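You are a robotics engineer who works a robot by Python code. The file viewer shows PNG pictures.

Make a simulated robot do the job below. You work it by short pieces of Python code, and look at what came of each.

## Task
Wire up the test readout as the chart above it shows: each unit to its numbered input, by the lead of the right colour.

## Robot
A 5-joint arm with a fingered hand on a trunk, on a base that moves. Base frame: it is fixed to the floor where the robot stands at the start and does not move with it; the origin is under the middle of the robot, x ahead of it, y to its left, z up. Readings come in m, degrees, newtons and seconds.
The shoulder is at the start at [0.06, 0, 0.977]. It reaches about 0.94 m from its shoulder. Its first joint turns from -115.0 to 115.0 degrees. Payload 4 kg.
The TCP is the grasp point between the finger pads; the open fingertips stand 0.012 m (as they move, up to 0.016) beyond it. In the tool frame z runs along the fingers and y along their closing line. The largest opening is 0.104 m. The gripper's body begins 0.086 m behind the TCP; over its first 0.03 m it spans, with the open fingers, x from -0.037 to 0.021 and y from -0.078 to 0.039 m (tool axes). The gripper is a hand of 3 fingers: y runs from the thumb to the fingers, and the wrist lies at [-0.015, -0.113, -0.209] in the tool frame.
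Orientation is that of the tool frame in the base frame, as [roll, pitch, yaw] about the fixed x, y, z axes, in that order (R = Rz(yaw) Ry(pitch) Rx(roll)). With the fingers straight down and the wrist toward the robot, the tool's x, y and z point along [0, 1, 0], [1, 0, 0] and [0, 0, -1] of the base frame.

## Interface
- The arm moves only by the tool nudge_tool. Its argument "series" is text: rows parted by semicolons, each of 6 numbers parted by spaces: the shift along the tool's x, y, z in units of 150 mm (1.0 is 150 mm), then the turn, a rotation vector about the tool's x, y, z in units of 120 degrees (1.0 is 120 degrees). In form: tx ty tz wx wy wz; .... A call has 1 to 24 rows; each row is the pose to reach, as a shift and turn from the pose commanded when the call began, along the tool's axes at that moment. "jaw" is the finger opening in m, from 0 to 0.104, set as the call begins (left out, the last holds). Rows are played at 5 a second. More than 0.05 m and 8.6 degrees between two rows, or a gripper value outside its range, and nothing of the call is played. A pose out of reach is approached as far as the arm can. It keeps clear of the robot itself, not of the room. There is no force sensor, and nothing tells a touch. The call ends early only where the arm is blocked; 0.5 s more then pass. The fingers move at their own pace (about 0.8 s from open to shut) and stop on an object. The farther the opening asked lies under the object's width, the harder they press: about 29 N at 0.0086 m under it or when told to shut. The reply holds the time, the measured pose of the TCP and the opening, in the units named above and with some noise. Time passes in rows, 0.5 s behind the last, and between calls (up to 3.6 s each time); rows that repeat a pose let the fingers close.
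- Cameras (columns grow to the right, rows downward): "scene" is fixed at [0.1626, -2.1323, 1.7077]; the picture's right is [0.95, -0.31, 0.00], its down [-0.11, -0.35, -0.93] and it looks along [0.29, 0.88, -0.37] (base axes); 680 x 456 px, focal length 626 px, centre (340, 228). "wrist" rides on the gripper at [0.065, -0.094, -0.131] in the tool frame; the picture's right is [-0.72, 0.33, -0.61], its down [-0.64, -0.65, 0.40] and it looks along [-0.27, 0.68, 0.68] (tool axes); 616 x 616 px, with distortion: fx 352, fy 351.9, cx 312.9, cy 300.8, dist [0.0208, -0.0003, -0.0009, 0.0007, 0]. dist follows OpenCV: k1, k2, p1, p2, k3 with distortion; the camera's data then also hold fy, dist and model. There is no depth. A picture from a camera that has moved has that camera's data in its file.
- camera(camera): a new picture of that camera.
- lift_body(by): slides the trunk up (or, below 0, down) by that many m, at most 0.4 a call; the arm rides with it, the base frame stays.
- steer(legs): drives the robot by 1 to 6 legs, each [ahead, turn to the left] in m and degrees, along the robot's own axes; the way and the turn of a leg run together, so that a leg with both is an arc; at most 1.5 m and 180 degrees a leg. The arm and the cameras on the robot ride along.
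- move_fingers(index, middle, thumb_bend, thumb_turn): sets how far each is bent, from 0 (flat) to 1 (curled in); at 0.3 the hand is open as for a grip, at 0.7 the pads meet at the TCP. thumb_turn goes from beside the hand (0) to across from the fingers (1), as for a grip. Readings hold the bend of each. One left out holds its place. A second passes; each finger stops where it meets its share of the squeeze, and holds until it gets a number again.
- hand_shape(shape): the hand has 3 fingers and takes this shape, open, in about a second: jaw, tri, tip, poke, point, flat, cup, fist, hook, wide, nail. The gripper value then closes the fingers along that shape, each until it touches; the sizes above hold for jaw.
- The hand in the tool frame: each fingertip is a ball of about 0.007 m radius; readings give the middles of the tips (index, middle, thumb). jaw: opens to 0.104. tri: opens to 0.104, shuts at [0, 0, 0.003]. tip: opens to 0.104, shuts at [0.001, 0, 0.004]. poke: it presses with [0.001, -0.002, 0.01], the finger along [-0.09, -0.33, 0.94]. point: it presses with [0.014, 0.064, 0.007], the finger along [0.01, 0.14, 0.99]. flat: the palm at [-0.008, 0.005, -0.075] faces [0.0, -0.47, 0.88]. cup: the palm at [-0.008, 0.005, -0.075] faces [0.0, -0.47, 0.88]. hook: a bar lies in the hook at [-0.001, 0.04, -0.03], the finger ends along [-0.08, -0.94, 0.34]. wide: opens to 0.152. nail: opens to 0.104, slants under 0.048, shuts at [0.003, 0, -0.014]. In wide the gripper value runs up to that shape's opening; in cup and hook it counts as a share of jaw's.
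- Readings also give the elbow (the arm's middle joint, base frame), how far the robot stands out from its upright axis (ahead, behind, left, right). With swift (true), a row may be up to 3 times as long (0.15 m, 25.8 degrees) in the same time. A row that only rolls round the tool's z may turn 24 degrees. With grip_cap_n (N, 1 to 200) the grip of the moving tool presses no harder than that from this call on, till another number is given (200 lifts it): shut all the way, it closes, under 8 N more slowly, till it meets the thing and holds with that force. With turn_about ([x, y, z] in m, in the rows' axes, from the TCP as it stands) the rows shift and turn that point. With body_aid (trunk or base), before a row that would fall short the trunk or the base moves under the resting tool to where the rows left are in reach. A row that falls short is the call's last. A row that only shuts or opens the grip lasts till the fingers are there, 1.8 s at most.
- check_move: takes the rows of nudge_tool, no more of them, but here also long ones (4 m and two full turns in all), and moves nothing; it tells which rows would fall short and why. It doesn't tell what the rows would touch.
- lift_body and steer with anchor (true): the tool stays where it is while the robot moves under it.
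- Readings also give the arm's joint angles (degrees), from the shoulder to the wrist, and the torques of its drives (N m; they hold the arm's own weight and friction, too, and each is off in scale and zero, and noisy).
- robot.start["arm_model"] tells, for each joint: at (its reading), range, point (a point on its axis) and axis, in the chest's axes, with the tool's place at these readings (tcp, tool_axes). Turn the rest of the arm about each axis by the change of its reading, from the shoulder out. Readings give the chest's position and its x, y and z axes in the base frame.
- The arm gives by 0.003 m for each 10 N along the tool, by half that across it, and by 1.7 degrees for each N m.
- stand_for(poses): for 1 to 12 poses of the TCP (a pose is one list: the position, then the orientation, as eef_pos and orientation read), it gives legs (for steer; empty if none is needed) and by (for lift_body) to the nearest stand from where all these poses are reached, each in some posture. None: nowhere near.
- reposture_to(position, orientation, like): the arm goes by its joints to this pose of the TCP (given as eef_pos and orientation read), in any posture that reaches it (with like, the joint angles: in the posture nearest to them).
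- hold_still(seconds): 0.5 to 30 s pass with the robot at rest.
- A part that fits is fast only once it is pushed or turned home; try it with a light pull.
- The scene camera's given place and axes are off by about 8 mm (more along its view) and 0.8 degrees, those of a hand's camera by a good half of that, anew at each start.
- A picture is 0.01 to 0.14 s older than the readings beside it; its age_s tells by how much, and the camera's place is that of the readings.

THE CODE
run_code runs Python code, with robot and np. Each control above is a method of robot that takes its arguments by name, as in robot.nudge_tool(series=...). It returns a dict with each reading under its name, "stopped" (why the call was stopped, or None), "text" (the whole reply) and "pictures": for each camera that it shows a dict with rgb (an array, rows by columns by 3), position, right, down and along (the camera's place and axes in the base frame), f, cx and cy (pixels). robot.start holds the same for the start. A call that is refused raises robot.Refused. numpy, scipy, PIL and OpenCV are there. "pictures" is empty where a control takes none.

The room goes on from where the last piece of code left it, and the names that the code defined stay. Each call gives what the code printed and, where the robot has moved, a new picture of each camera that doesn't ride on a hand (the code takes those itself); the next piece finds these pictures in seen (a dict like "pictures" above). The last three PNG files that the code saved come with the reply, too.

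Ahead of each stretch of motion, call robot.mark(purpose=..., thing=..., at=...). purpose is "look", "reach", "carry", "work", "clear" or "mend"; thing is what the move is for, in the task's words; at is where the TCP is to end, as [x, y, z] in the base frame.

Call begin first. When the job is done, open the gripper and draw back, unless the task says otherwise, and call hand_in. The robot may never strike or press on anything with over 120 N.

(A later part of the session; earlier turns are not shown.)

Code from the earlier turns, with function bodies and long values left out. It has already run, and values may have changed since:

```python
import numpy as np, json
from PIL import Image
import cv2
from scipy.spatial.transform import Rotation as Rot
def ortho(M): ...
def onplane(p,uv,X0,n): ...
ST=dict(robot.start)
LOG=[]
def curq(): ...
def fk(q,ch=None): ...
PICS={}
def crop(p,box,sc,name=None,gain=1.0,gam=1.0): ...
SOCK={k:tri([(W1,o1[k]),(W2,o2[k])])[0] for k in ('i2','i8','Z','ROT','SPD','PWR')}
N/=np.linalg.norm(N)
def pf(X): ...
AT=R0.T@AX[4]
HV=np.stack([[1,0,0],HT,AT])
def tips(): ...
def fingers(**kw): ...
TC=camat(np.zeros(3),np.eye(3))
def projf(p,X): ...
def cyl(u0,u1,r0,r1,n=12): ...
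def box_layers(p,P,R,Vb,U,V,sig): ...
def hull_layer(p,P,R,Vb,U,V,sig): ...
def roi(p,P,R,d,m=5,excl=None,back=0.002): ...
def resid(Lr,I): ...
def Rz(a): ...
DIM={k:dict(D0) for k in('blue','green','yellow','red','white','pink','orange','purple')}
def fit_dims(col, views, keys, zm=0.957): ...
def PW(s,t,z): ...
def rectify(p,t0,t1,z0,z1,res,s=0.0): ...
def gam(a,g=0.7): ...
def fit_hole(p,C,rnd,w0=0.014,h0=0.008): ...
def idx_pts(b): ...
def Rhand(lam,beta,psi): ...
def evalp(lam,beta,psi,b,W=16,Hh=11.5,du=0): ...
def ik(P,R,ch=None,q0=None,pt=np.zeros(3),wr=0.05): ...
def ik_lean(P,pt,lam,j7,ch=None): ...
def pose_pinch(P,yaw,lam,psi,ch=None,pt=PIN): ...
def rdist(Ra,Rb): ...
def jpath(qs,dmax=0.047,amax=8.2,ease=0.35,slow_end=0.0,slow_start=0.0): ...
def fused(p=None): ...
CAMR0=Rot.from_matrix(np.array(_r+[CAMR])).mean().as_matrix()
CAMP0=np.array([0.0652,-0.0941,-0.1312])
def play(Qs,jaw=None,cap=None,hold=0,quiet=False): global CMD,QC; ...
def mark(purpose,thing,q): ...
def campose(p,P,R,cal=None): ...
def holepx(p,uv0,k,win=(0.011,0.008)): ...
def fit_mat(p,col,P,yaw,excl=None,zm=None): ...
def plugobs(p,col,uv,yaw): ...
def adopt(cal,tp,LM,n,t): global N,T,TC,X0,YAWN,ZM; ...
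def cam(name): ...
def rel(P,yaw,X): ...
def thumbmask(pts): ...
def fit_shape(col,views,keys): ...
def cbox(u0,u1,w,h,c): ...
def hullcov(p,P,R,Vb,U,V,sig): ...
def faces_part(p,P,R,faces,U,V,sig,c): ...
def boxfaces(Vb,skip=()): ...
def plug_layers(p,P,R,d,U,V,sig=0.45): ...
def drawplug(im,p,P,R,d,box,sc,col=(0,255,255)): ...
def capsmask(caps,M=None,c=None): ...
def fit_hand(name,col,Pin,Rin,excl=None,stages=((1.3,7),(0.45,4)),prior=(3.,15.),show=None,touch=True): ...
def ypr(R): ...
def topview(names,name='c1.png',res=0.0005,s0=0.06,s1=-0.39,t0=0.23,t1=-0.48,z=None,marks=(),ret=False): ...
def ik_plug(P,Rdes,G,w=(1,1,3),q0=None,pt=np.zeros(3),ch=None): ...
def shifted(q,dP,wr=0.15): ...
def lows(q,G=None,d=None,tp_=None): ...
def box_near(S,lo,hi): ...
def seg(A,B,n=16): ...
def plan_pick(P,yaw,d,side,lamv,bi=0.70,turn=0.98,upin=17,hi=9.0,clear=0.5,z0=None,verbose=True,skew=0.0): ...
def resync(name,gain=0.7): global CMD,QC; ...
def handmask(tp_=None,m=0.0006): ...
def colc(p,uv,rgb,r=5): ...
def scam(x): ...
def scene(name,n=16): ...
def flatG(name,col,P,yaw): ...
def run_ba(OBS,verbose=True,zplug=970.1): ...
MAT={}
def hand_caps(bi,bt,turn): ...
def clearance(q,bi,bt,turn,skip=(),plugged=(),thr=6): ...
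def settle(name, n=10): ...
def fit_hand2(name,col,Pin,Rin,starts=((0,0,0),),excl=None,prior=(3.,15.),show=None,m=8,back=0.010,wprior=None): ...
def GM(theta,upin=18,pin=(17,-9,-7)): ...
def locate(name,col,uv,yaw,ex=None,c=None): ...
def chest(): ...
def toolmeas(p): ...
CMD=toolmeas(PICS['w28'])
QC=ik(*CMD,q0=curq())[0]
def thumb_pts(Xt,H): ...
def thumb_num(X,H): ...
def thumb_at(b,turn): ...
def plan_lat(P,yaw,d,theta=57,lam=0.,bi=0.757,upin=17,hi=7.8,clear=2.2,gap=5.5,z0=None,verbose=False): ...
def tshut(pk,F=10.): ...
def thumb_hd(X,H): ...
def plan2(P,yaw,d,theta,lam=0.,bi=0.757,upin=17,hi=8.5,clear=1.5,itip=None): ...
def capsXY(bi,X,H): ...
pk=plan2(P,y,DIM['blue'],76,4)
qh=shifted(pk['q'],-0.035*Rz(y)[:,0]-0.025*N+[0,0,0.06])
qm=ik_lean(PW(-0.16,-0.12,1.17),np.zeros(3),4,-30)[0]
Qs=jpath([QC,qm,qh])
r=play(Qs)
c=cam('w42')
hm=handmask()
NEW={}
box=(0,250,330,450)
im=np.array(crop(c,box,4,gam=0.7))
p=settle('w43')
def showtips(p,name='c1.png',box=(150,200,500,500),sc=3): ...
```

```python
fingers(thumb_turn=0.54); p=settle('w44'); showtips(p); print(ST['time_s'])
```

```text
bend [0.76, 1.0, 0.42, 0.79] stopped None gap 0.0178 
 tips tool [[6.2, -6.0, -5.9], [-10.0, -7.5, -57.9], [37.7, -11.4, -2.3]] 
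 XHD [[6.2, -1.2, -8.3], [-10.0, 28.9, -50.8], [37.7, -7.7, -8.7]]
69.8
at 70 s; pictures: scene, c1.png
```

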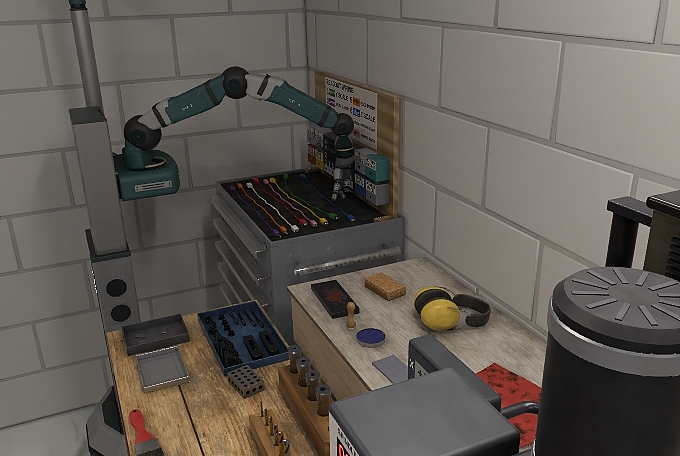

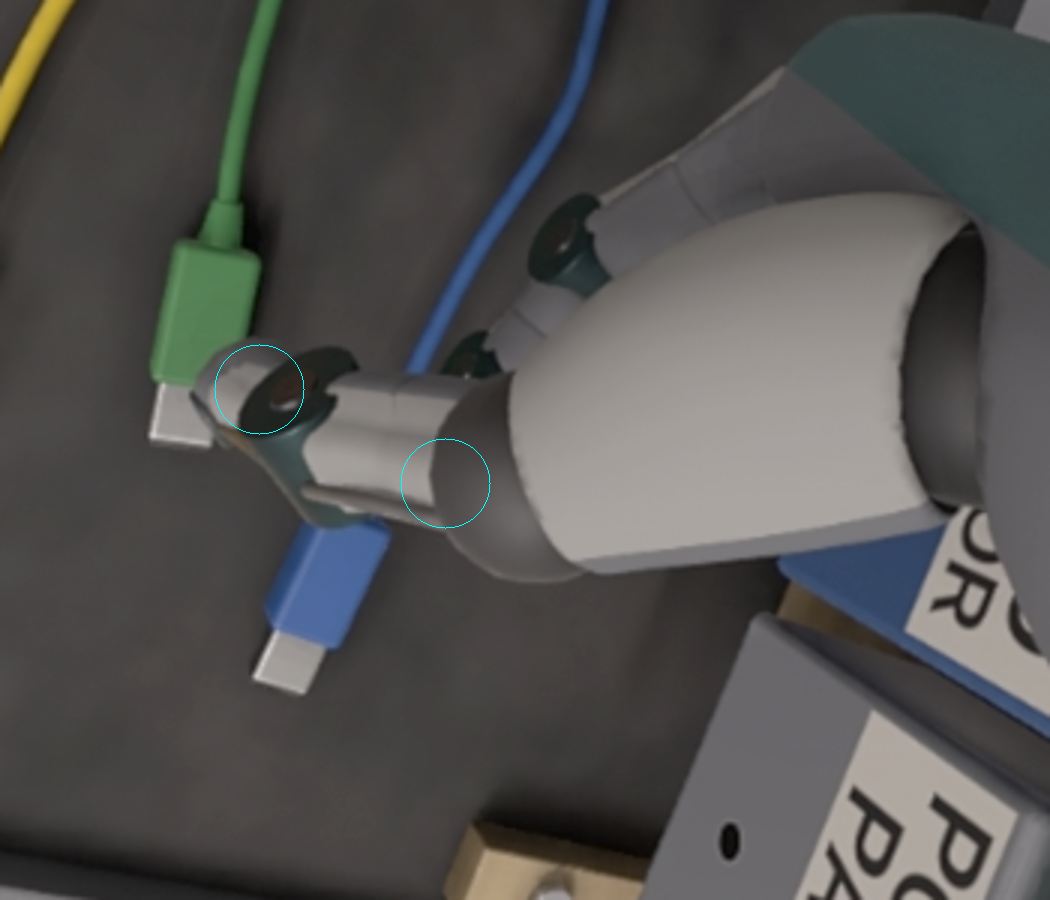

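```python
for l in LOG[-7:]: print(l['time_s'],l['bend'],l['finger_gap'],(np.array(l['fingertips'])@HV.T*1000).round(1)[[0,2]].tolist(),l['stopped'])
print('---')
for l in LOG:
    if l.get('shape')=='fingers': print(l['time_s'],l['bend'],l['finger_gap'],(np.array(l['fingertips'])@HV.T*1000).round(1)[[0,2]].tolist())
print([k for k in robot.start.keys()])
s=scene('s41'); crop(s,(310,130,375,210),14,'c1.png',gam=0.7)
```

```text
61.1 [0.75, 1.0, 0.55, 0.98] 0.0199 [[6.4, -1.1, -6.1], [4.2, -32.5, -20.5]] None
62.2 [0.75, 1.0, 0.55, 0.98] 0.0199 [[6.4, -1.1, -6.1], [4.2, -32.5, -20.5]] None
63.5 [0.75, 1.0, 0.7, 0.89] 0.0034 [[6.4, -1.1, -6.1], [21.7, -10.3, -4.5]] None
64.6 [0.75, 1.0, 0.71, 0.82] 0.0108 [[6.4, -1.1, -6.1], [29.9, -7.7, -5.8]] None
68.1 [0.75, 1.0, 0.69, 0.8] 0.0122 [[6.4, -1.1, -6.1], [32.6, -8.1, -6.5]] None
69.0 [0.76, 1.0, 0.69, 0.79] 0.0171 [[6.2, -1.2, -8.3], [37.0, -9.8, -8.9]] None
69.8 [0.76, 1.0, 0.42, 0.79] 0.0178 [[6.2, -1.2, -8.3], [37.7, -7.7, -8.7]] None
---
6.4 [0.73, 0.76, 0.49, 0.98] 0.026 [[5.2, -0.2, 0.1], [2.6, -34.8, -22.4]]
6.9 [0.77, 0.8, 0.55, 0.98] 0.0191 [[4.5, -1.7, -10.8], [2.6, -34.8, -22.4]]
8.2 [0.77, 0.94, 0.55, 0.89] 0.0157 [[4.5, -1.7, -10.8], [21.3, -26.7, -17.9]]
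9.4 [0.77, 1.0, 0.55, 0.89] 0.0157 [[4.5, -1.7, -10.8], [21.3, -26.7, -17.9]]
10.3 [0.77, 1.0, 0.45, 0.88] 0.0279 [[4.5, -1.7, -10.8], [22.6, -37.7, -26.1]]
12.5 [0.77, 1.0, 0.45, 0.87] 0.0284 [[4.5, -1.7, -10.8], [22.6, -37.7, -26.1]]
13.3 [0.77, 1.0, 0.5, 0.88] 0.024 [[4.5, -1.7, -10.8], [22.0, -33.7, -24.9]]
14.8 [0.77, 1.0, 0.47, 0.87] 0.0252 [[4.5, -1.7, -10.8], [21.9, -35.8, -24.3]]
15.5 [0.77, 1.0, 0.45, 0.86] 0.0268 [[4.5, -1.7, -10.8], [23.3, -36.7, -24.9]]
16.8 [0.76, 1.0, 0.56, 0.87] 0.0132 [[4.8, -0.8, -8.5], [23.1, -20.5, -14.0]]
19.6 [0.76, 1.0, 0.59, 0.86] 0.0124 [[4.8, -0.8, -8.5], [27.1, -16.5, -12.0]]
20.6 [0.77, 1.0, 0.4, 0.88] 0.027 [[5.6, -1.3, -10.9], [25.1, -35.4, -24.9]]
22.1 [0.77, 1.0, 0.48, 0.87] 0.0254 [[5.6, -1.3, -10.9], [22.6, -35.7, -24.9]]
22.9 [0.74, 1.0, 0.53, 0.98] 0.0236 [[5.0, -1.9, -2.9], [2.7, -34.1, -22.1]]
23.8 [0.74, 1.0, 0.53, 0.98] 0.0236 [[5.0, -1.9, -2.9], [2.7, -34.1, -22.1]]
24.9 [0.74, 1.0, 0.58, 0.99] 0.0126 [[6.6, -0.6, -2.7], [2.8, -25.7, -13.5]]
27.6 [0.74, 1.0, 0.55, 0.99] 0.0133 [[5.2, 0.5, -3.8], [2.7, -26.7, -15.4]]
28.5 [0.74, 1.0, 0.49, 0.99] 0.0231 [[5.2, 0.5, -3.8], [2.0, -34.4, -20.9]]
31.0 [0.74, 1.0, 0.49, 0.99] 0.0231 [[5.2, 0.5, -3.8], [2.0, -34.4, -20.9]]
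32.0 [0.75, 1.0, 0.49, 0.99] 0.0215 [[4.8, -1.2, -4.5], [2.0, -34.4, -20.9]]
33.3 [0.74, 1.0, 0.58, 1.0] 0.0109 [[5.0, -0.3, -2.6], [1.4, -24.1, -12.8]]
34.4 [0.73, 1.0, 0.62, 1.0] 0.0109 [[6.4, 1.7, 1.5], [-1.0, -21.2, -11.2]]
35.3 [0.73, 1.0, 0.59, 1.0] 0.0108 [[6.1, 1.8, -0.0], [3.3, -21.2, -11.9]]
36.7 [0.77, 1.0, 0.54, 1.0] 0.0128 [[5.3, -2.2, -9.0], [-4.6, -28.6, -16.8]]
37.6 [0.76, 1.0, 0.55, 0.99] 0.0098 [[3.5, -0.4, -6.8], [2.3, -24.7, -14.0]]
38.5 [0.76, 1.0, 0.55, 0.99] 0.0098 [[3.5, -0.4, -6.8], [2.3, -24.7, -14.0]]
39.4 [0.75, 1.0, 0.48, 0.97] 0.0243 [[4.9, -1.6, -4.7], [5.1, -36.1, -23.6]]
39.9 [0.75, 1.0, 0.5, 0.97] 0.0224 [[5.5, -1.0, -4.9], [4.9, -33.6, -22.7]]
40.8 [0.77, 1.0, 0.51, 0.97] 0.0199 [[5.0, -2.3, -10.4], [4.9, -33.6, -22.7]]
42.2 [0.77, 1.0, 0.51, 0.97] 0.0192 [[5.1, -3.3, -11.6], [5.4, -35.3, -23.2]]
43.7 [0.77, 1.0, 0.56, 0.98] 0.0146 [[5.1, -0.7, -9.2], [6.0, -28.9, -15.8]]
44.5 [0.76, 1.0, 0.55, 0.99] 0.0148 [[4.7, 0.8, -7.9], [2.4, -27.4, -16.9]]
45.2 [0.75, 1.0, 0.59, 0.97] 0.0133 [[4.9, 3.3, -4.7], [7.3, -22.7, -12.6]]
46.5 [0.78, 1.0, 0.56, 0.98] 0.0145 [[4.8, -0.0, -13.9], [4.3, -29.2, -15.5]]
47.3 [0.78, 1.0, 0.59, 0.97] 0.0145 [[4.5, 0.7, -11.4], [5.3, -28.0, -15.1]]
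48.6 [0.75, 1.0, 0.53, 0.98] 0.0201 [[5.0, -1.8, -6.5], [4.3, -32.7, -21.6]]
52.2 [0.75, 1.0, 0.55, 0.98] 0.0199 [[6.4, -1.1, -6.1], [4.2, -32.5, -20.5]]
61.1 [0.75, 1.0, 0.55, 0.98] 0.0199 [[6.4, -1.1, -6.1], [4.2, -32.5, -20.5]]
62.2 [0.75, 1.0, 0.55, 0.98] 0.0199 [[6.4, -1.1, -6.1], [4.2, -32.5, -20.5]]
63.5 [0.75, 1.0, 0.7, 0.89] 0.0034 [[6.4, -1.1, -6.1], [21.7, -10.3, -4.5]]
64.6 [0.75, 1.0, 0.71, 0.82] 0.0108 [[6.4, -1.1, -6.1], [29.9, -7.7, -5.8]]
68.1 [0.75, 1.0, 0.69, 0.8] 0.0122 [[6.4, -1.1, -6.1], [32.6, -8.1, -6.5]]
69.0 [0.76, 1.0, 0.69, 0.79] 0.0171 [[6.2, -1.2, -8.3], [37.0, -9.8, -8.9]]
69.8 [0.76, 1.0, 0.42, 0.79] 0.0178 [[6.2, -1.2, -8.3], [37.7, -7.7, -8.7]]
['stopped', 'text', 'time_s', 'eef_pos', 'orientation', 'finger_gap', 'shape', 'bend', 'fingertips', 'joint angles', 'joint torques', 'elbow', 'trunk travel left (down, up)', 'robot x, y, heading', 'stands out', 'chest position', 'chest axes', 'pictures', 'arm_model']
at 70 s; pictures: c1.png
```

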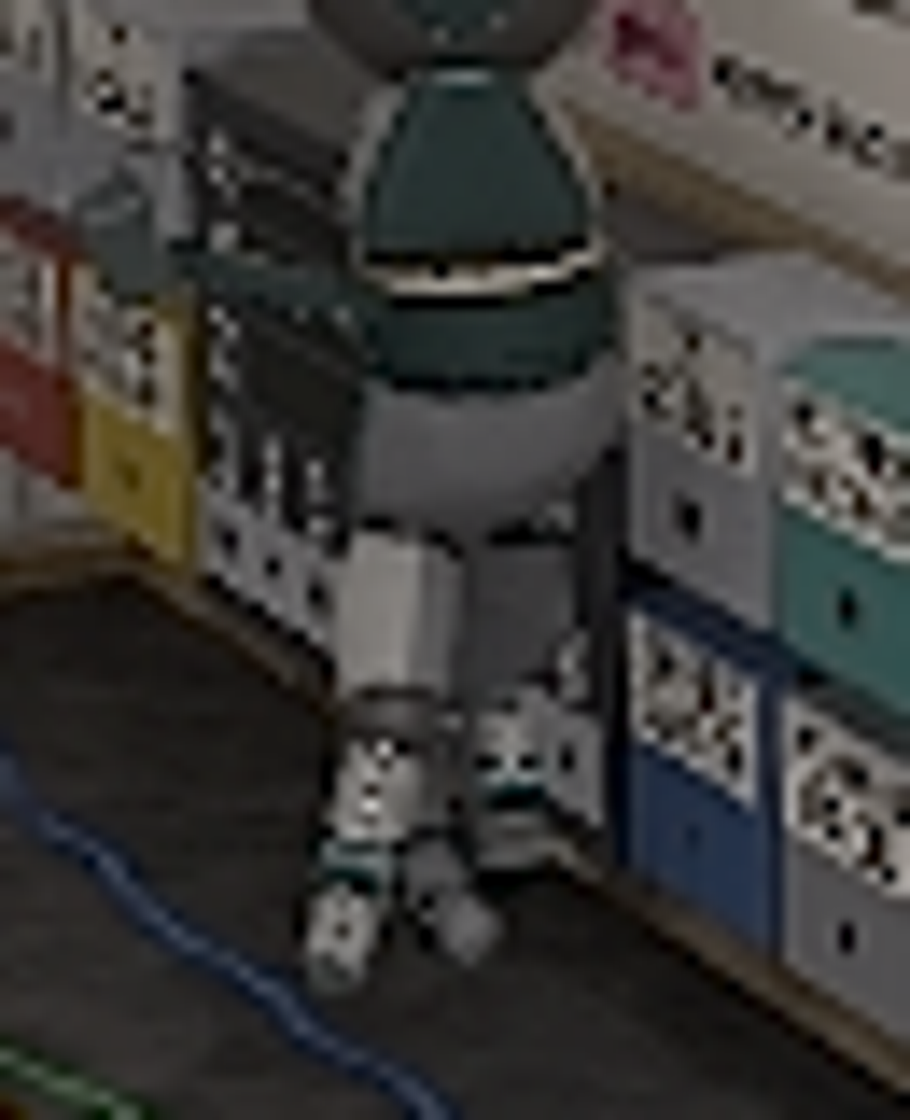

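```python
resync('w44')
P,y=MAT['blueR']; It=(6.2,-1.2,-8.3)
pA=plan2(P,y,DIM['blue'],79,4.5,bi=.765,hi=10.8,clear=1.7,itip=It,upin=18); qA=pA['q']
print(qA.round(1),pA['toP'](It).round(1),pA['toP']((37.3,-8.5,-8.8)).round(1),clr(qA,.765,37.3,-8.5,skip=('blueR',),thr=4))
qA1=shifted(qA,[0,0,0.011]); qA2=shifted(qA,np.array([0,0,0.03])-0.008*N-0.008*Rz(y)[:,0])
Qs=jpath([QC,qA2,qA1],slow_end=0.008); print([clr(q,.765,37.3,-8.5,thr=4)[:1] for q in Qs])
mark('reach','blue lead, right plug',qA); r=play(Qs,cap=14); print(r['bend'],(tips()@HV.T*1000).round(1).tolist())
p=settle('w45'); G=flatG('w45','blue',P,y); c=cam('w45'); box=(200,260,350,430); im=np.array(crop(c,box,6,gam=0.7)); Pt,Rt=toolmeas(p); drawplug(im,c,Pt+Rt@G[0],Rt@G[1],DIM['blue'],box,6); Image.fromarray(im).save('c1.png')
s=scene('s42'); crop(s,(315,140,385,225),12,'c2.png',gam=0.7)
```

```text
[  24.1   70.9   46.3   58.3 -100. ] [-18.   16.   10.8] [-16.8 -15.9   9. ] [(-1.6, 'palmM', 'units'), (-0.8, 'flange', 'units'), (-0.4, 'th1', 'mat'), (3.2, 'idx2', 'mat'), (3.3, 'idx1', 'mat'), (3.4, 'mid3', 'units')]
[[], [], [(-0.3, 'palmM', 'units')], [(-1.6, 'palmM', 'units')]]
t 71.1 rows 4 stopped None | err mm [-1.2 -0.3  1.6] deg [ 0.    0.07 -0.01] | q [  24.1   69.7   46.6   59.2 -100.1] gap 0.0181
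[0.76, 1.0, 0.42, 0.79] [[6.2, -1.2, -8.3], [-10.0, 28.9, -50.8], [37.7, -7.7, -8.7]]
settled after 3
flat: moved [-0.9 -0.2  6. ] 0.1 index [-17.   14.8  16.6] thumb [-16.8 -17.3  14.7] a [ 0.028  0.073 -0.997] rms 13.6
at 71 s; pictures: scene, c1.png, c2.png
```

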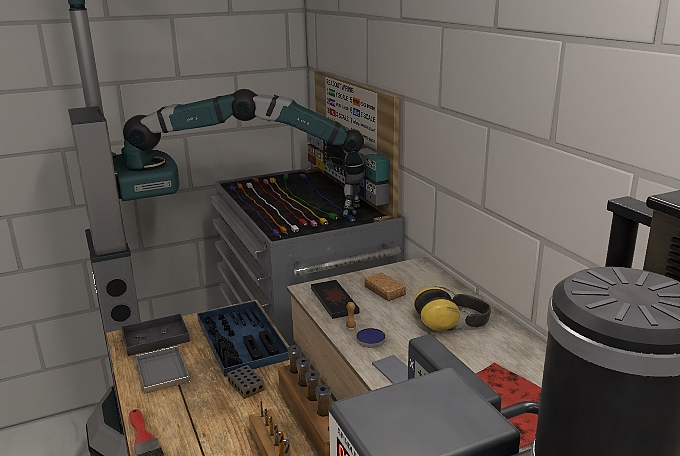

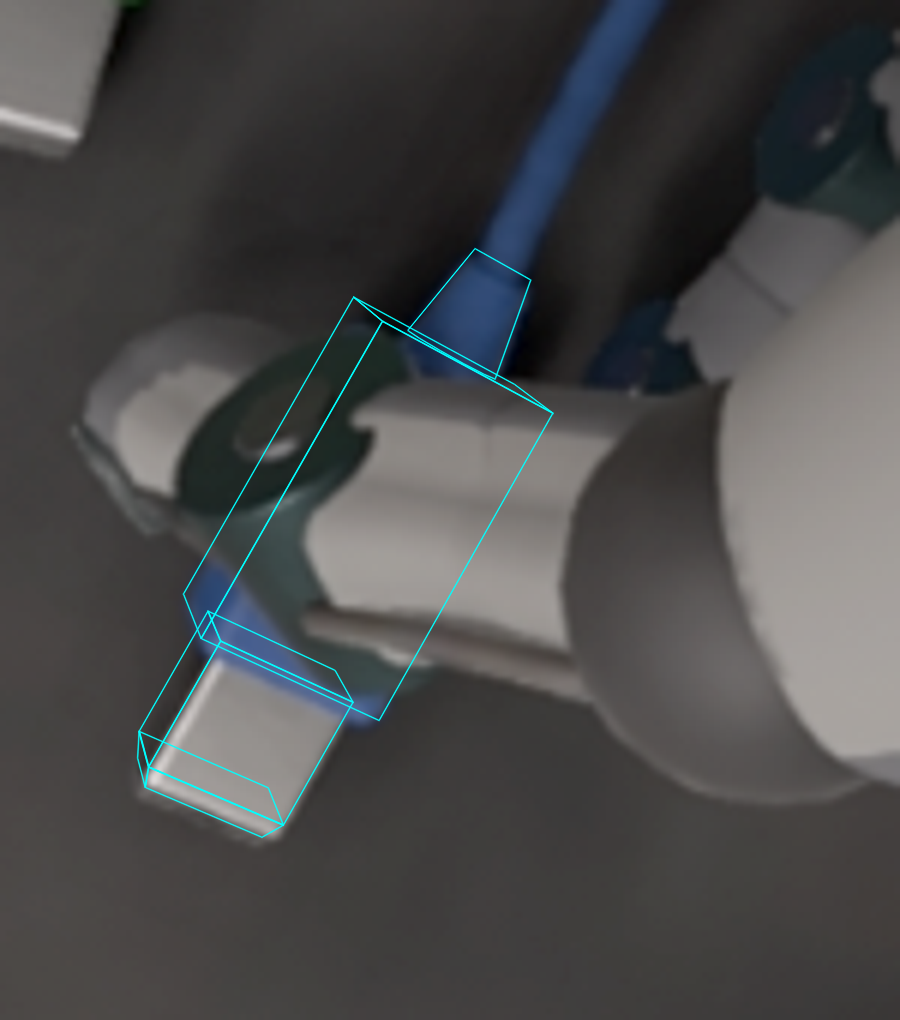

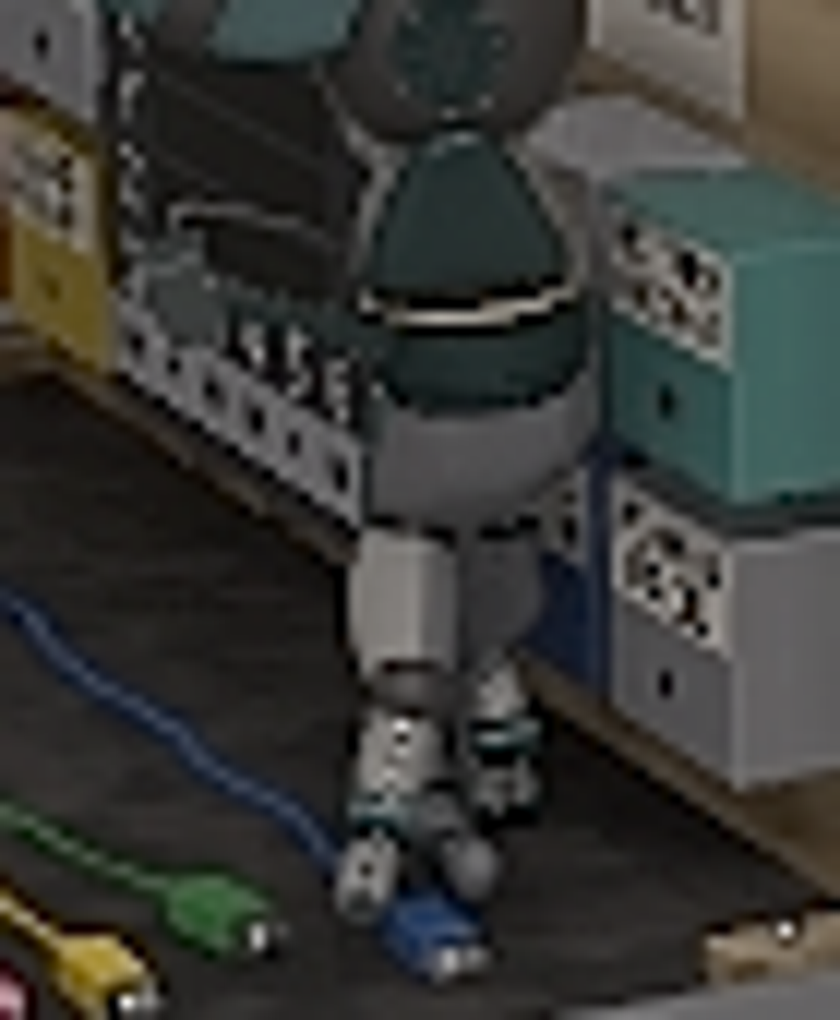

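```python
def camtool(p):
    M=ortho(np.stack([p['right'],p['down'],p['along']],1)); Rt=M@CAMR0.T; return p['position']-Rt@CAMP0,Rt
print('cam-derived',((camtool(PICS['w45'])[0]-CMD[0])*1000).round(1),'reading',((np.array(ST['eef_pos'])-CMD[0])*1000).round(1),'fk',((fk(curq())[0]-CMD[0])*1000).round(1),ST['joint torques'])
P2=P-0.012*N; y2=y+2
pB=plan2(P2,y2,DIM['blue'],75,0,bi=.765,hi=8.6,clear=0.3,itip=It,upin=18); qB=pB['q']
print(qB.round(1),clr(qB,.765,37.3,-8.5,skip=('blueR',),thr=4))
qA_=shifted(qA,[0,0,0.001])
Qs=[qA_,(qA_+qB)/2,qB]; print([clr(q,.765,37.3,-8.5,skip=('blueR',),thr=2) for q in Qs])
r=play(Qs); print(r['bend'],(tips()@HV.T*1000).round(1).tolist(),r['joint torques'])
p=settle('w46'); c=cam('w46'); box=(200,260,350,430); crop(c,box,6,'c1.png',gam=0.7)
print('cam-derived',((camtool(p)[0]-CMD[0])*1000).round(1),'reading',((np.array(ST['eef_pos'])-CMD[0])*1000).round(1),'fk',((fk(curq())[0]-CMD[0])*1000).round(1))
s=scene('s43'); crop(s,(325,185,375,225),18,'c2.png',gam=0.7)
```

```text
cam-derived [-1.   0.6 -0.7] reading [-2.1 -0.4  1.6] fk [ 0.3 -0.   1.5] [-0.14, -24.41, -1.31, -7.33, -0.12, -0.58, -0.19]
[ 24.6  73.1  42.5  64.5 -98.6] [(-0.3, 'th1', 'mat'), (1.0, 'idx1', 'mat'), (1.2, 'idx2', 'mat'), (2.5, 'th1', 'greenR.nose'), (2.7, 'flange', 'units')]
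[[(-1.6, 'palmM', 'units'), (-0.8, 'flange', 'units'), (0.6, 'th1', 'mat')], [(-0.1, 'th1', 'mat'), (0.8, 'flange', 'units')], [(-0.3, 'th1', 'mat'), (1.0, 'idx1', 'mat'), (1.2, 'idx2', 'mat')]]
t 72.0 rows 3 stopped None | err mm [-0.9  0.9  1.8] deg [-0.01 -0.05  0.2 ] | q [ 24.5  73.1  42.1  64.8 -98.6] gap 0.0189
[0.76, 1.0, 0.41, 0.78] [[6.2, -1.2, -8.3], [-10.0, 28.9, -50.8], [39.2, -8.6, -8.4]] [1.38, -23.86, -1.24, -8.34, -0.1, -0.56, -0.15]
settled after 5
cam-derived [-0.3  1.7  2.9] reading [-2.   1.   1.7] fk [1.1 0.7 1.8]
at 72 s; pictures: scene, c1.png, c2.png
```

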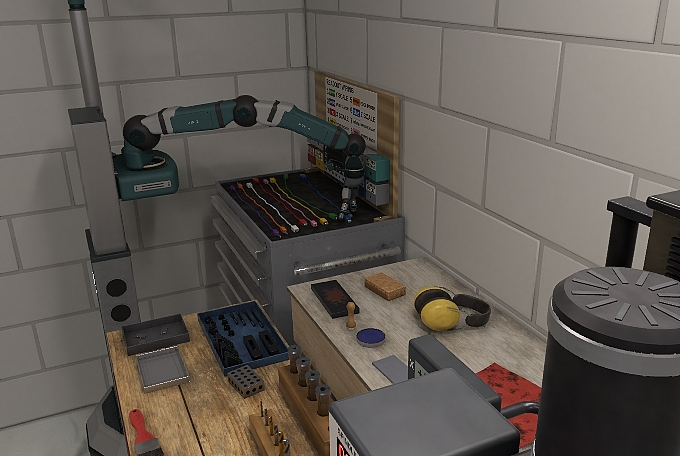

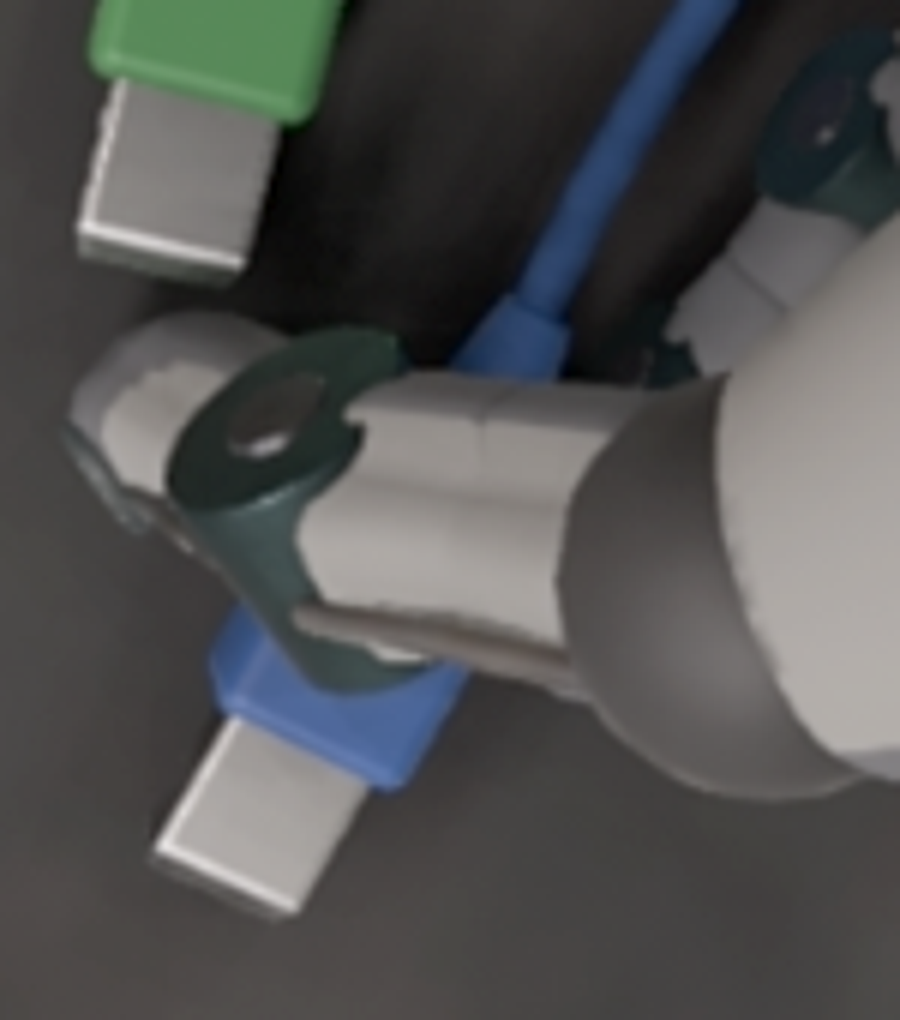

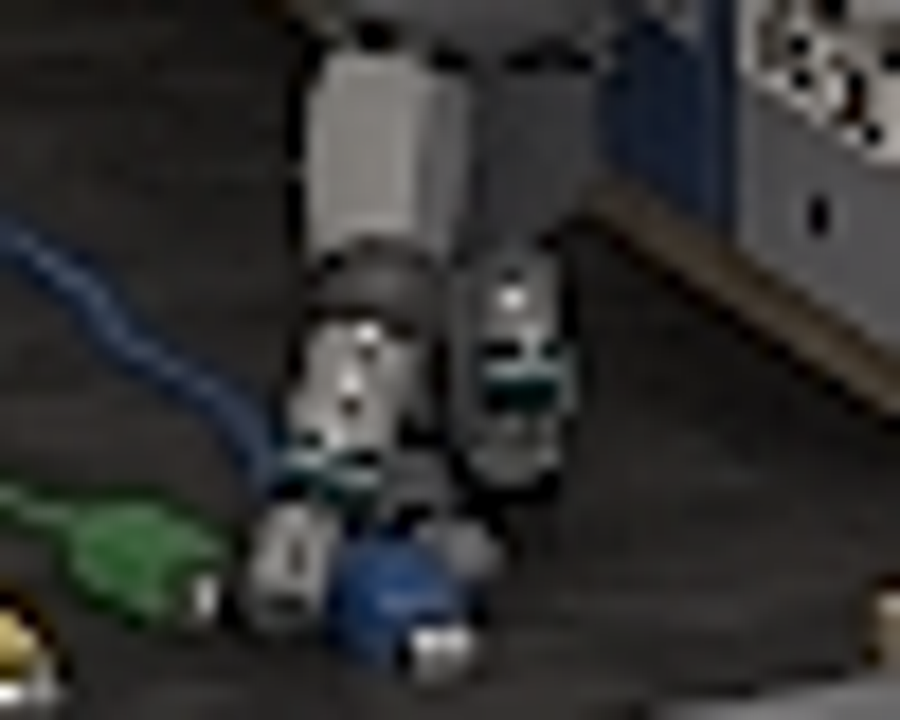

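```python
TP0=np.array([(62,425),(100,345),(200,305),(280,330),(370,322),(405,350),(415,372),(600,385),(725,372),(900,200),(900,800),(760,805),(660,770),(590,708),(440,672),(400,688),(350,698),(310,680),(250,610),(210,560),(125,535)],float)
TW=np.array([1.15,1.15,1.15,1.1,1,1,1,.85,.7,.5,.6,.7,.7,.8,.95,1,1,1,1,1.05,1.15])
TP0=TP0/6+[200,260]-0.5
HUB0=np.array([280/6+200,420/6+260]); TREF=PICS['w46']['rgb']
def hubshift(p):
    x,y=int(HUB0[0]),int(HUB0[1]); f=lambda a:cv2.GaussianBlur(a.astype(np.float32),(0,0),0.8)
    def gr(a):
        a=f(a); g_=(a[...,1]-a[...,0])/(a.mean(2)+12); return np.dstack([g_*4,np.log(a.mean(2)+10)*0.5]).astype(np.float32)
    T_=gr(TREF)[y-14:y+15,x-16:x+20]; S=gr(p['rgb'])[y-14-30:y+15+70,x-16-25:x+20+45]
    m=cv2.matchTemplate(S,T_,cv2.TM_CCOEFF_NORMED); j,i=np.unravel_index(m.argmax(),m.shape)
    sub=lambda a,b,c:0.5*(a-c)/(a-2*b+c)
    return np.array([i-25+sub(*m[j,i-1:i+2]),j-30+sub(*m[j-1:j+2,i])]),m.max()
def tmask(p,grow=2):
    d,sc_=hubshift(p); M=np.zeros((616,616),np.uint8); cv2.fillPoly(M,[np.round(TP0+TW[:,None]*d).astype(np.int32)],1)
    M=cv2.dilate(M,cv2.getStructuringElement(cv2.MORPH_ELLIPSE,(2*grow+1,2*grow+1)))
    cv2.fillPoly(M,[np.array([(298,326),(300,314),(312,308),(318,293),(326,283),(330,268),(350,262),(400,228),(430,206),(470,206),(616,236),(616,550),(540,480),(482,385),(400,385),(340,360)],np.int32)],1)
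    Xi=np.array(p['st']['fingertips'])[0]; capsmask([(Xi,Xi+HV.T@[0.001,0.016,-0.001],0.0075,0.008)],M)
    return M
def flat2(name,col,P,yaw,show='c1.png'):
    p=PICS[name]; Pt,Rt=toolmeas(p); tp_=np.array(p['st']['fingertips']); ex=tmask(p); c=cam(name); Pw,yw,e=fit_mat(c,col,P,yaw,excl=ex)
    G=(Rt.T@(Pw-Pt),Rt.T@Rz(yw)); u=HV@G[1][:,0]
    print('flat: moved',rel(P,yaw,Pw),round(yw-yaw,1),'theta %.1f'%np.degrees(np.arctan2(-u[1],-u[0])),'index',(G[1].T@(tp_[0]-G[0])*1000).round(1),'thumb',(G[1].T@(tp_[2]-G[0])*1000).round(1),'a',(G[1].T@AT).round(3),'rms',round(e,1),'hub',hubshift(p)[0].round(1))
    if show: showG(name,col,G,ex,show)
    return G,(Pw,yw)
def showG(name,col,G,ex=None,out='c1.png',sc=5,half=64,marks=()):
    q=dict(TC); q['rgb']=PICS[name]['rgb'].copy(); c=projf(q,G[0]-G[1][:,0]*0.006)[0]; box=(int(c[0])-half,int(c[1])-half,int(c[0])+half,int(c[1])+half); im0=np.array(crop(q,box,sc,gam=0.65))
    if ex is not None: q['rgb'][(cv2.dilate(ex,np.ones((3,3),np.uint8))-ex)>0]=(120,0,120)
    im=np.array(crop(q,box,sc,gam=0.65)); drawplug(im,q,G[0],G[1],DIM[col],box,sc)
    for uv in marks:
        pts=np.round(((np.atleast_2d(uv)-box[:2]+.5)*sc-.5)*8).astype(np.int32); cv2.polylines(im,[pts],True,(255,255,0),1,cv2.LINE_AA,3)
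    Image.fromarray(np.hstack([im0,im])).save(out)
for n in ['w42','w43','w44','w45','w46']: print(n,hubshift(PICS[n]),(np.array(PICS[n]['st']['fingertips'])[2]@HV.T*1000).round(1))
flat2('w45','blue',P,y,'c2.png'); G0,(Pf,yf)=flat2('w46','blue',P2,y2)
print(fit_mat(cam('w46'),'green',*MAT['greenR'],excl=tmask(p))[0]-MAT['greenR'][0])
```

```text
w42 (array([11.7699,  2.8754]), np.float32(0.8309965)) [32.6 -8.1 -6.5]
w43 (array([2.0223, 3.5155]), np.float32(0.85659367)) [37.  -9.8 -8.9]
w44 (array([1.8946, 0.8024]), np.float32(0.8367742)) [37.7 -7.7 -8.7]
w45 (array([1.1447, 0.9307]), np.float32(0.9836814)) [37.7 -7.7 -8.7]
w46 (array([0.0155, 0.0101]), np.float32(1.0)) [39.2 -8.6 -8.4]
flat: moved [-0.9 -0.1  6. ] 0.1 theta 78.9 index [-17.1  14.7  16.6] thumb [-16.8 -17.4  14.7] a [ 0.028  0.073 -0.997] rms 11.5 hub [1.1 0.9]
flat: moved [-1.  -1.9  6. ] -4.9 theta 80.0 index [-19.7  14.    5. ] thumb [-18.2 -19.7   5. ] a [ 0.001  0.003 -1.   ] rms 11.1 hub [0. 0.]
[-0.0002  0.0013  0.    ]
at 72 s; pictures: c2.png, c1.png
```

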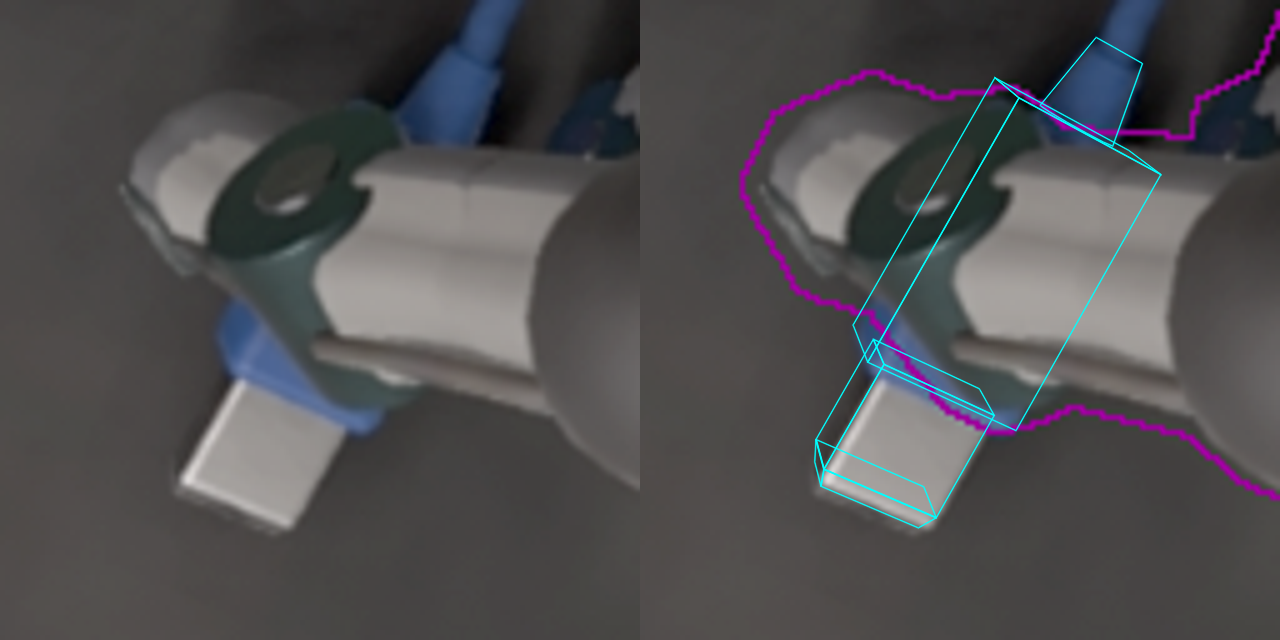

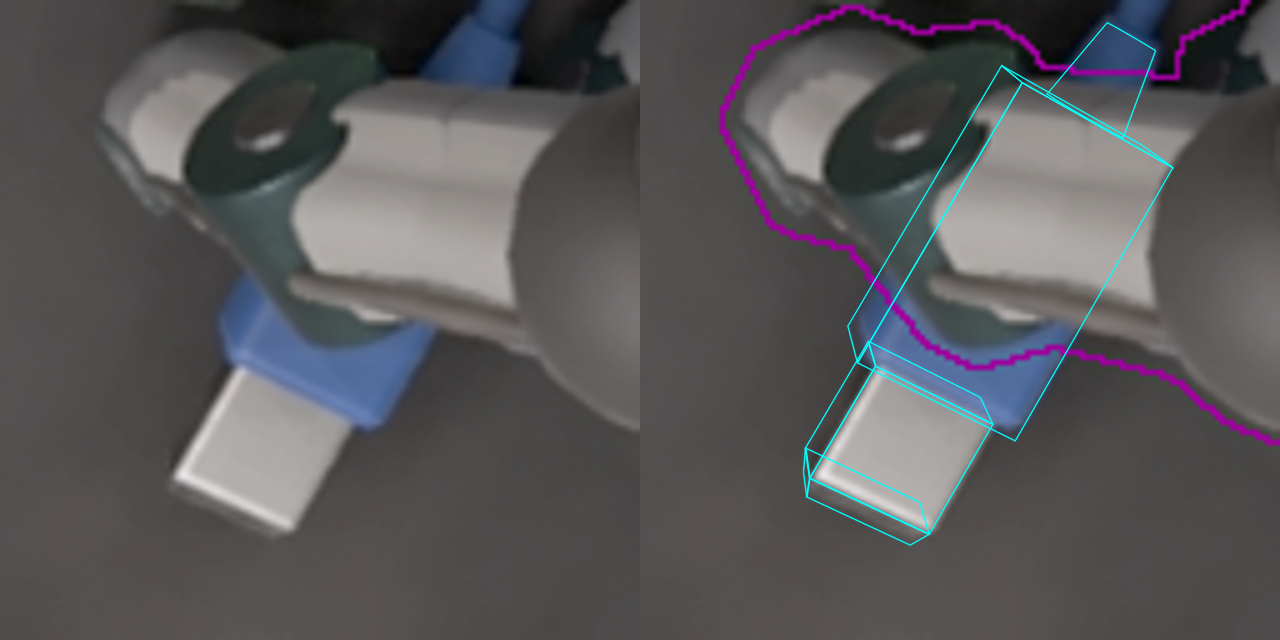

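```python
r=play([shifted(QC,[0,0,-0.0021])]); print(r['joint torques'])
fingers(thumb_bend=0.685,thumb_turn=0.83); p=settle('w47'); print(ST['time_s'],ST['joint torques'])
G1,(Pf,yf)=flat2('w47','blue',Pf,yf)
```

```text
t 72.7 rows 1 stopped None | err mm [-1.1  0.7  2.1] deg [-0.01 -0.05  0.15] | q [ 24.5  73.2  42.3  64.5 -98.6] gap 0.0192
[0.07, -21.88, -1.24, -6.62, -0.11, -0.8, -0.21]
bend [0.76, 1.0, 0.67, 0.85] stopped None gap 0.0131 
 tips tool [[4.7, -5.0, -6.1], [-10.0, -7.5, -57.9], [30.2, -17.0, 0.2]] 
 XHD [[4.7, -0.3, -7.9], [-10.0, 28.9, -50.8], [30.2, -13.7, -10.1]]
settled after 2
73.7 [-2.1, -23.99, -1.32, -7.41, -0.09, -0.62, -0.09]
flat: moved [ 2.  -3.3  6. ] -0.8 theta 80.7 index [-22.1  18.5   3.2] thumb [-13.   -8.8   5.4] a [-0.001 -0.001 -1.   ] rms 16.6 hub [ 9.1 18.9]
at 74 s; pictures: scene, c1.png
```

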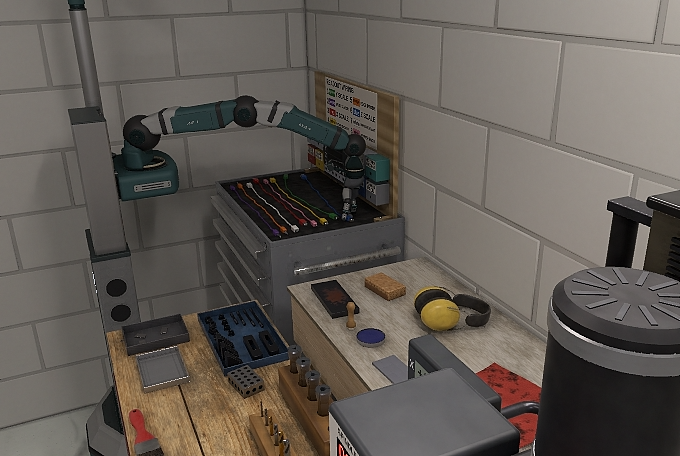

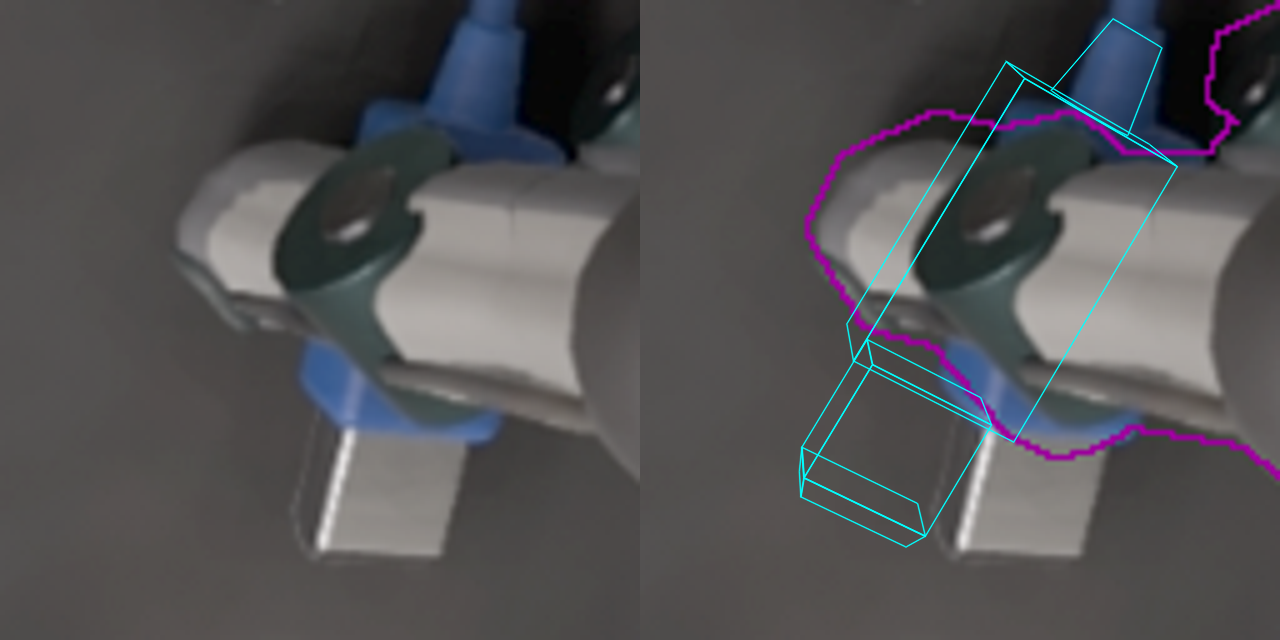

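```python
def rotG(G,r,p_,y_,piv=(-0.018,0,0),d=(0,0,0)):
    piv=np.array(piv); R=G[1]@Rot.from_euler('ZYX',[y_,p_,r],degrees=True).as_matrix(); return G[0]+G[1]@(piv+np.array(d)/1000)-R@piv,R
def Ginfo(G,tp_=None):
    tp_=tips() if tp_ is None else tp_; u=HV@G[1][:,0]; a=G[1].T@AT
    print('theta %.1f'%np.degrees(np.arctan2(-u[1],-u[0])),'nose down %.1f'%np.degrees(np.arcsin(a[0])),'left side down %.1f'%np.degrees(np.arcsin(a[1])),'front XHD',(HV@G[0]*1000).round(1),'index',(G[1].T@(tp_[0]-G[0])*1000).round(1),'thumb',(G[1].T@(tp_[2]-G[0])*1000).round(1))
Gs=rotG(G0,-10,0,22,d=(0,1.5,-2))
ex=tmask(p,1); G2=fit_hand2('w47','blue',*Gs,starts=((0,0,0),(8,0,0),(-8,0,0),(0,6,0),(0,-6,0)),excl=ex); Ginfo(G2); showG('w47','blue',G2,ex)
```

```text
fit [  7.6   6.8 -13.1  15.5 -12.6  -5.5] sd [0.1 0.1 0.3 0.3 0.5 0.1] rms 11.7 index [-18.6  11.3  20.7] thumb [-17.7 -17.1  25.8] a [-0.219 -0.102 -0.97 ] [(np.float64(1096.0), [16.0, -13.0, -5.0]), (np.float64(1096.0), [16.0, -13.0, -5.0]), (np.float64(1096.0), [15.0, -13.0, -5.0]), (np.float64(1096.0), [16.0, -13.0, -5.0])] 1096
theta 63.1 nose down -12.6 left side down -5.9 front XHD [  2.4 -24.8   9.3] index [-18.6  11.3  20.7] thumb [-17.7 -17.1  25.8]
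at 74 s; pictures: c1.png
```

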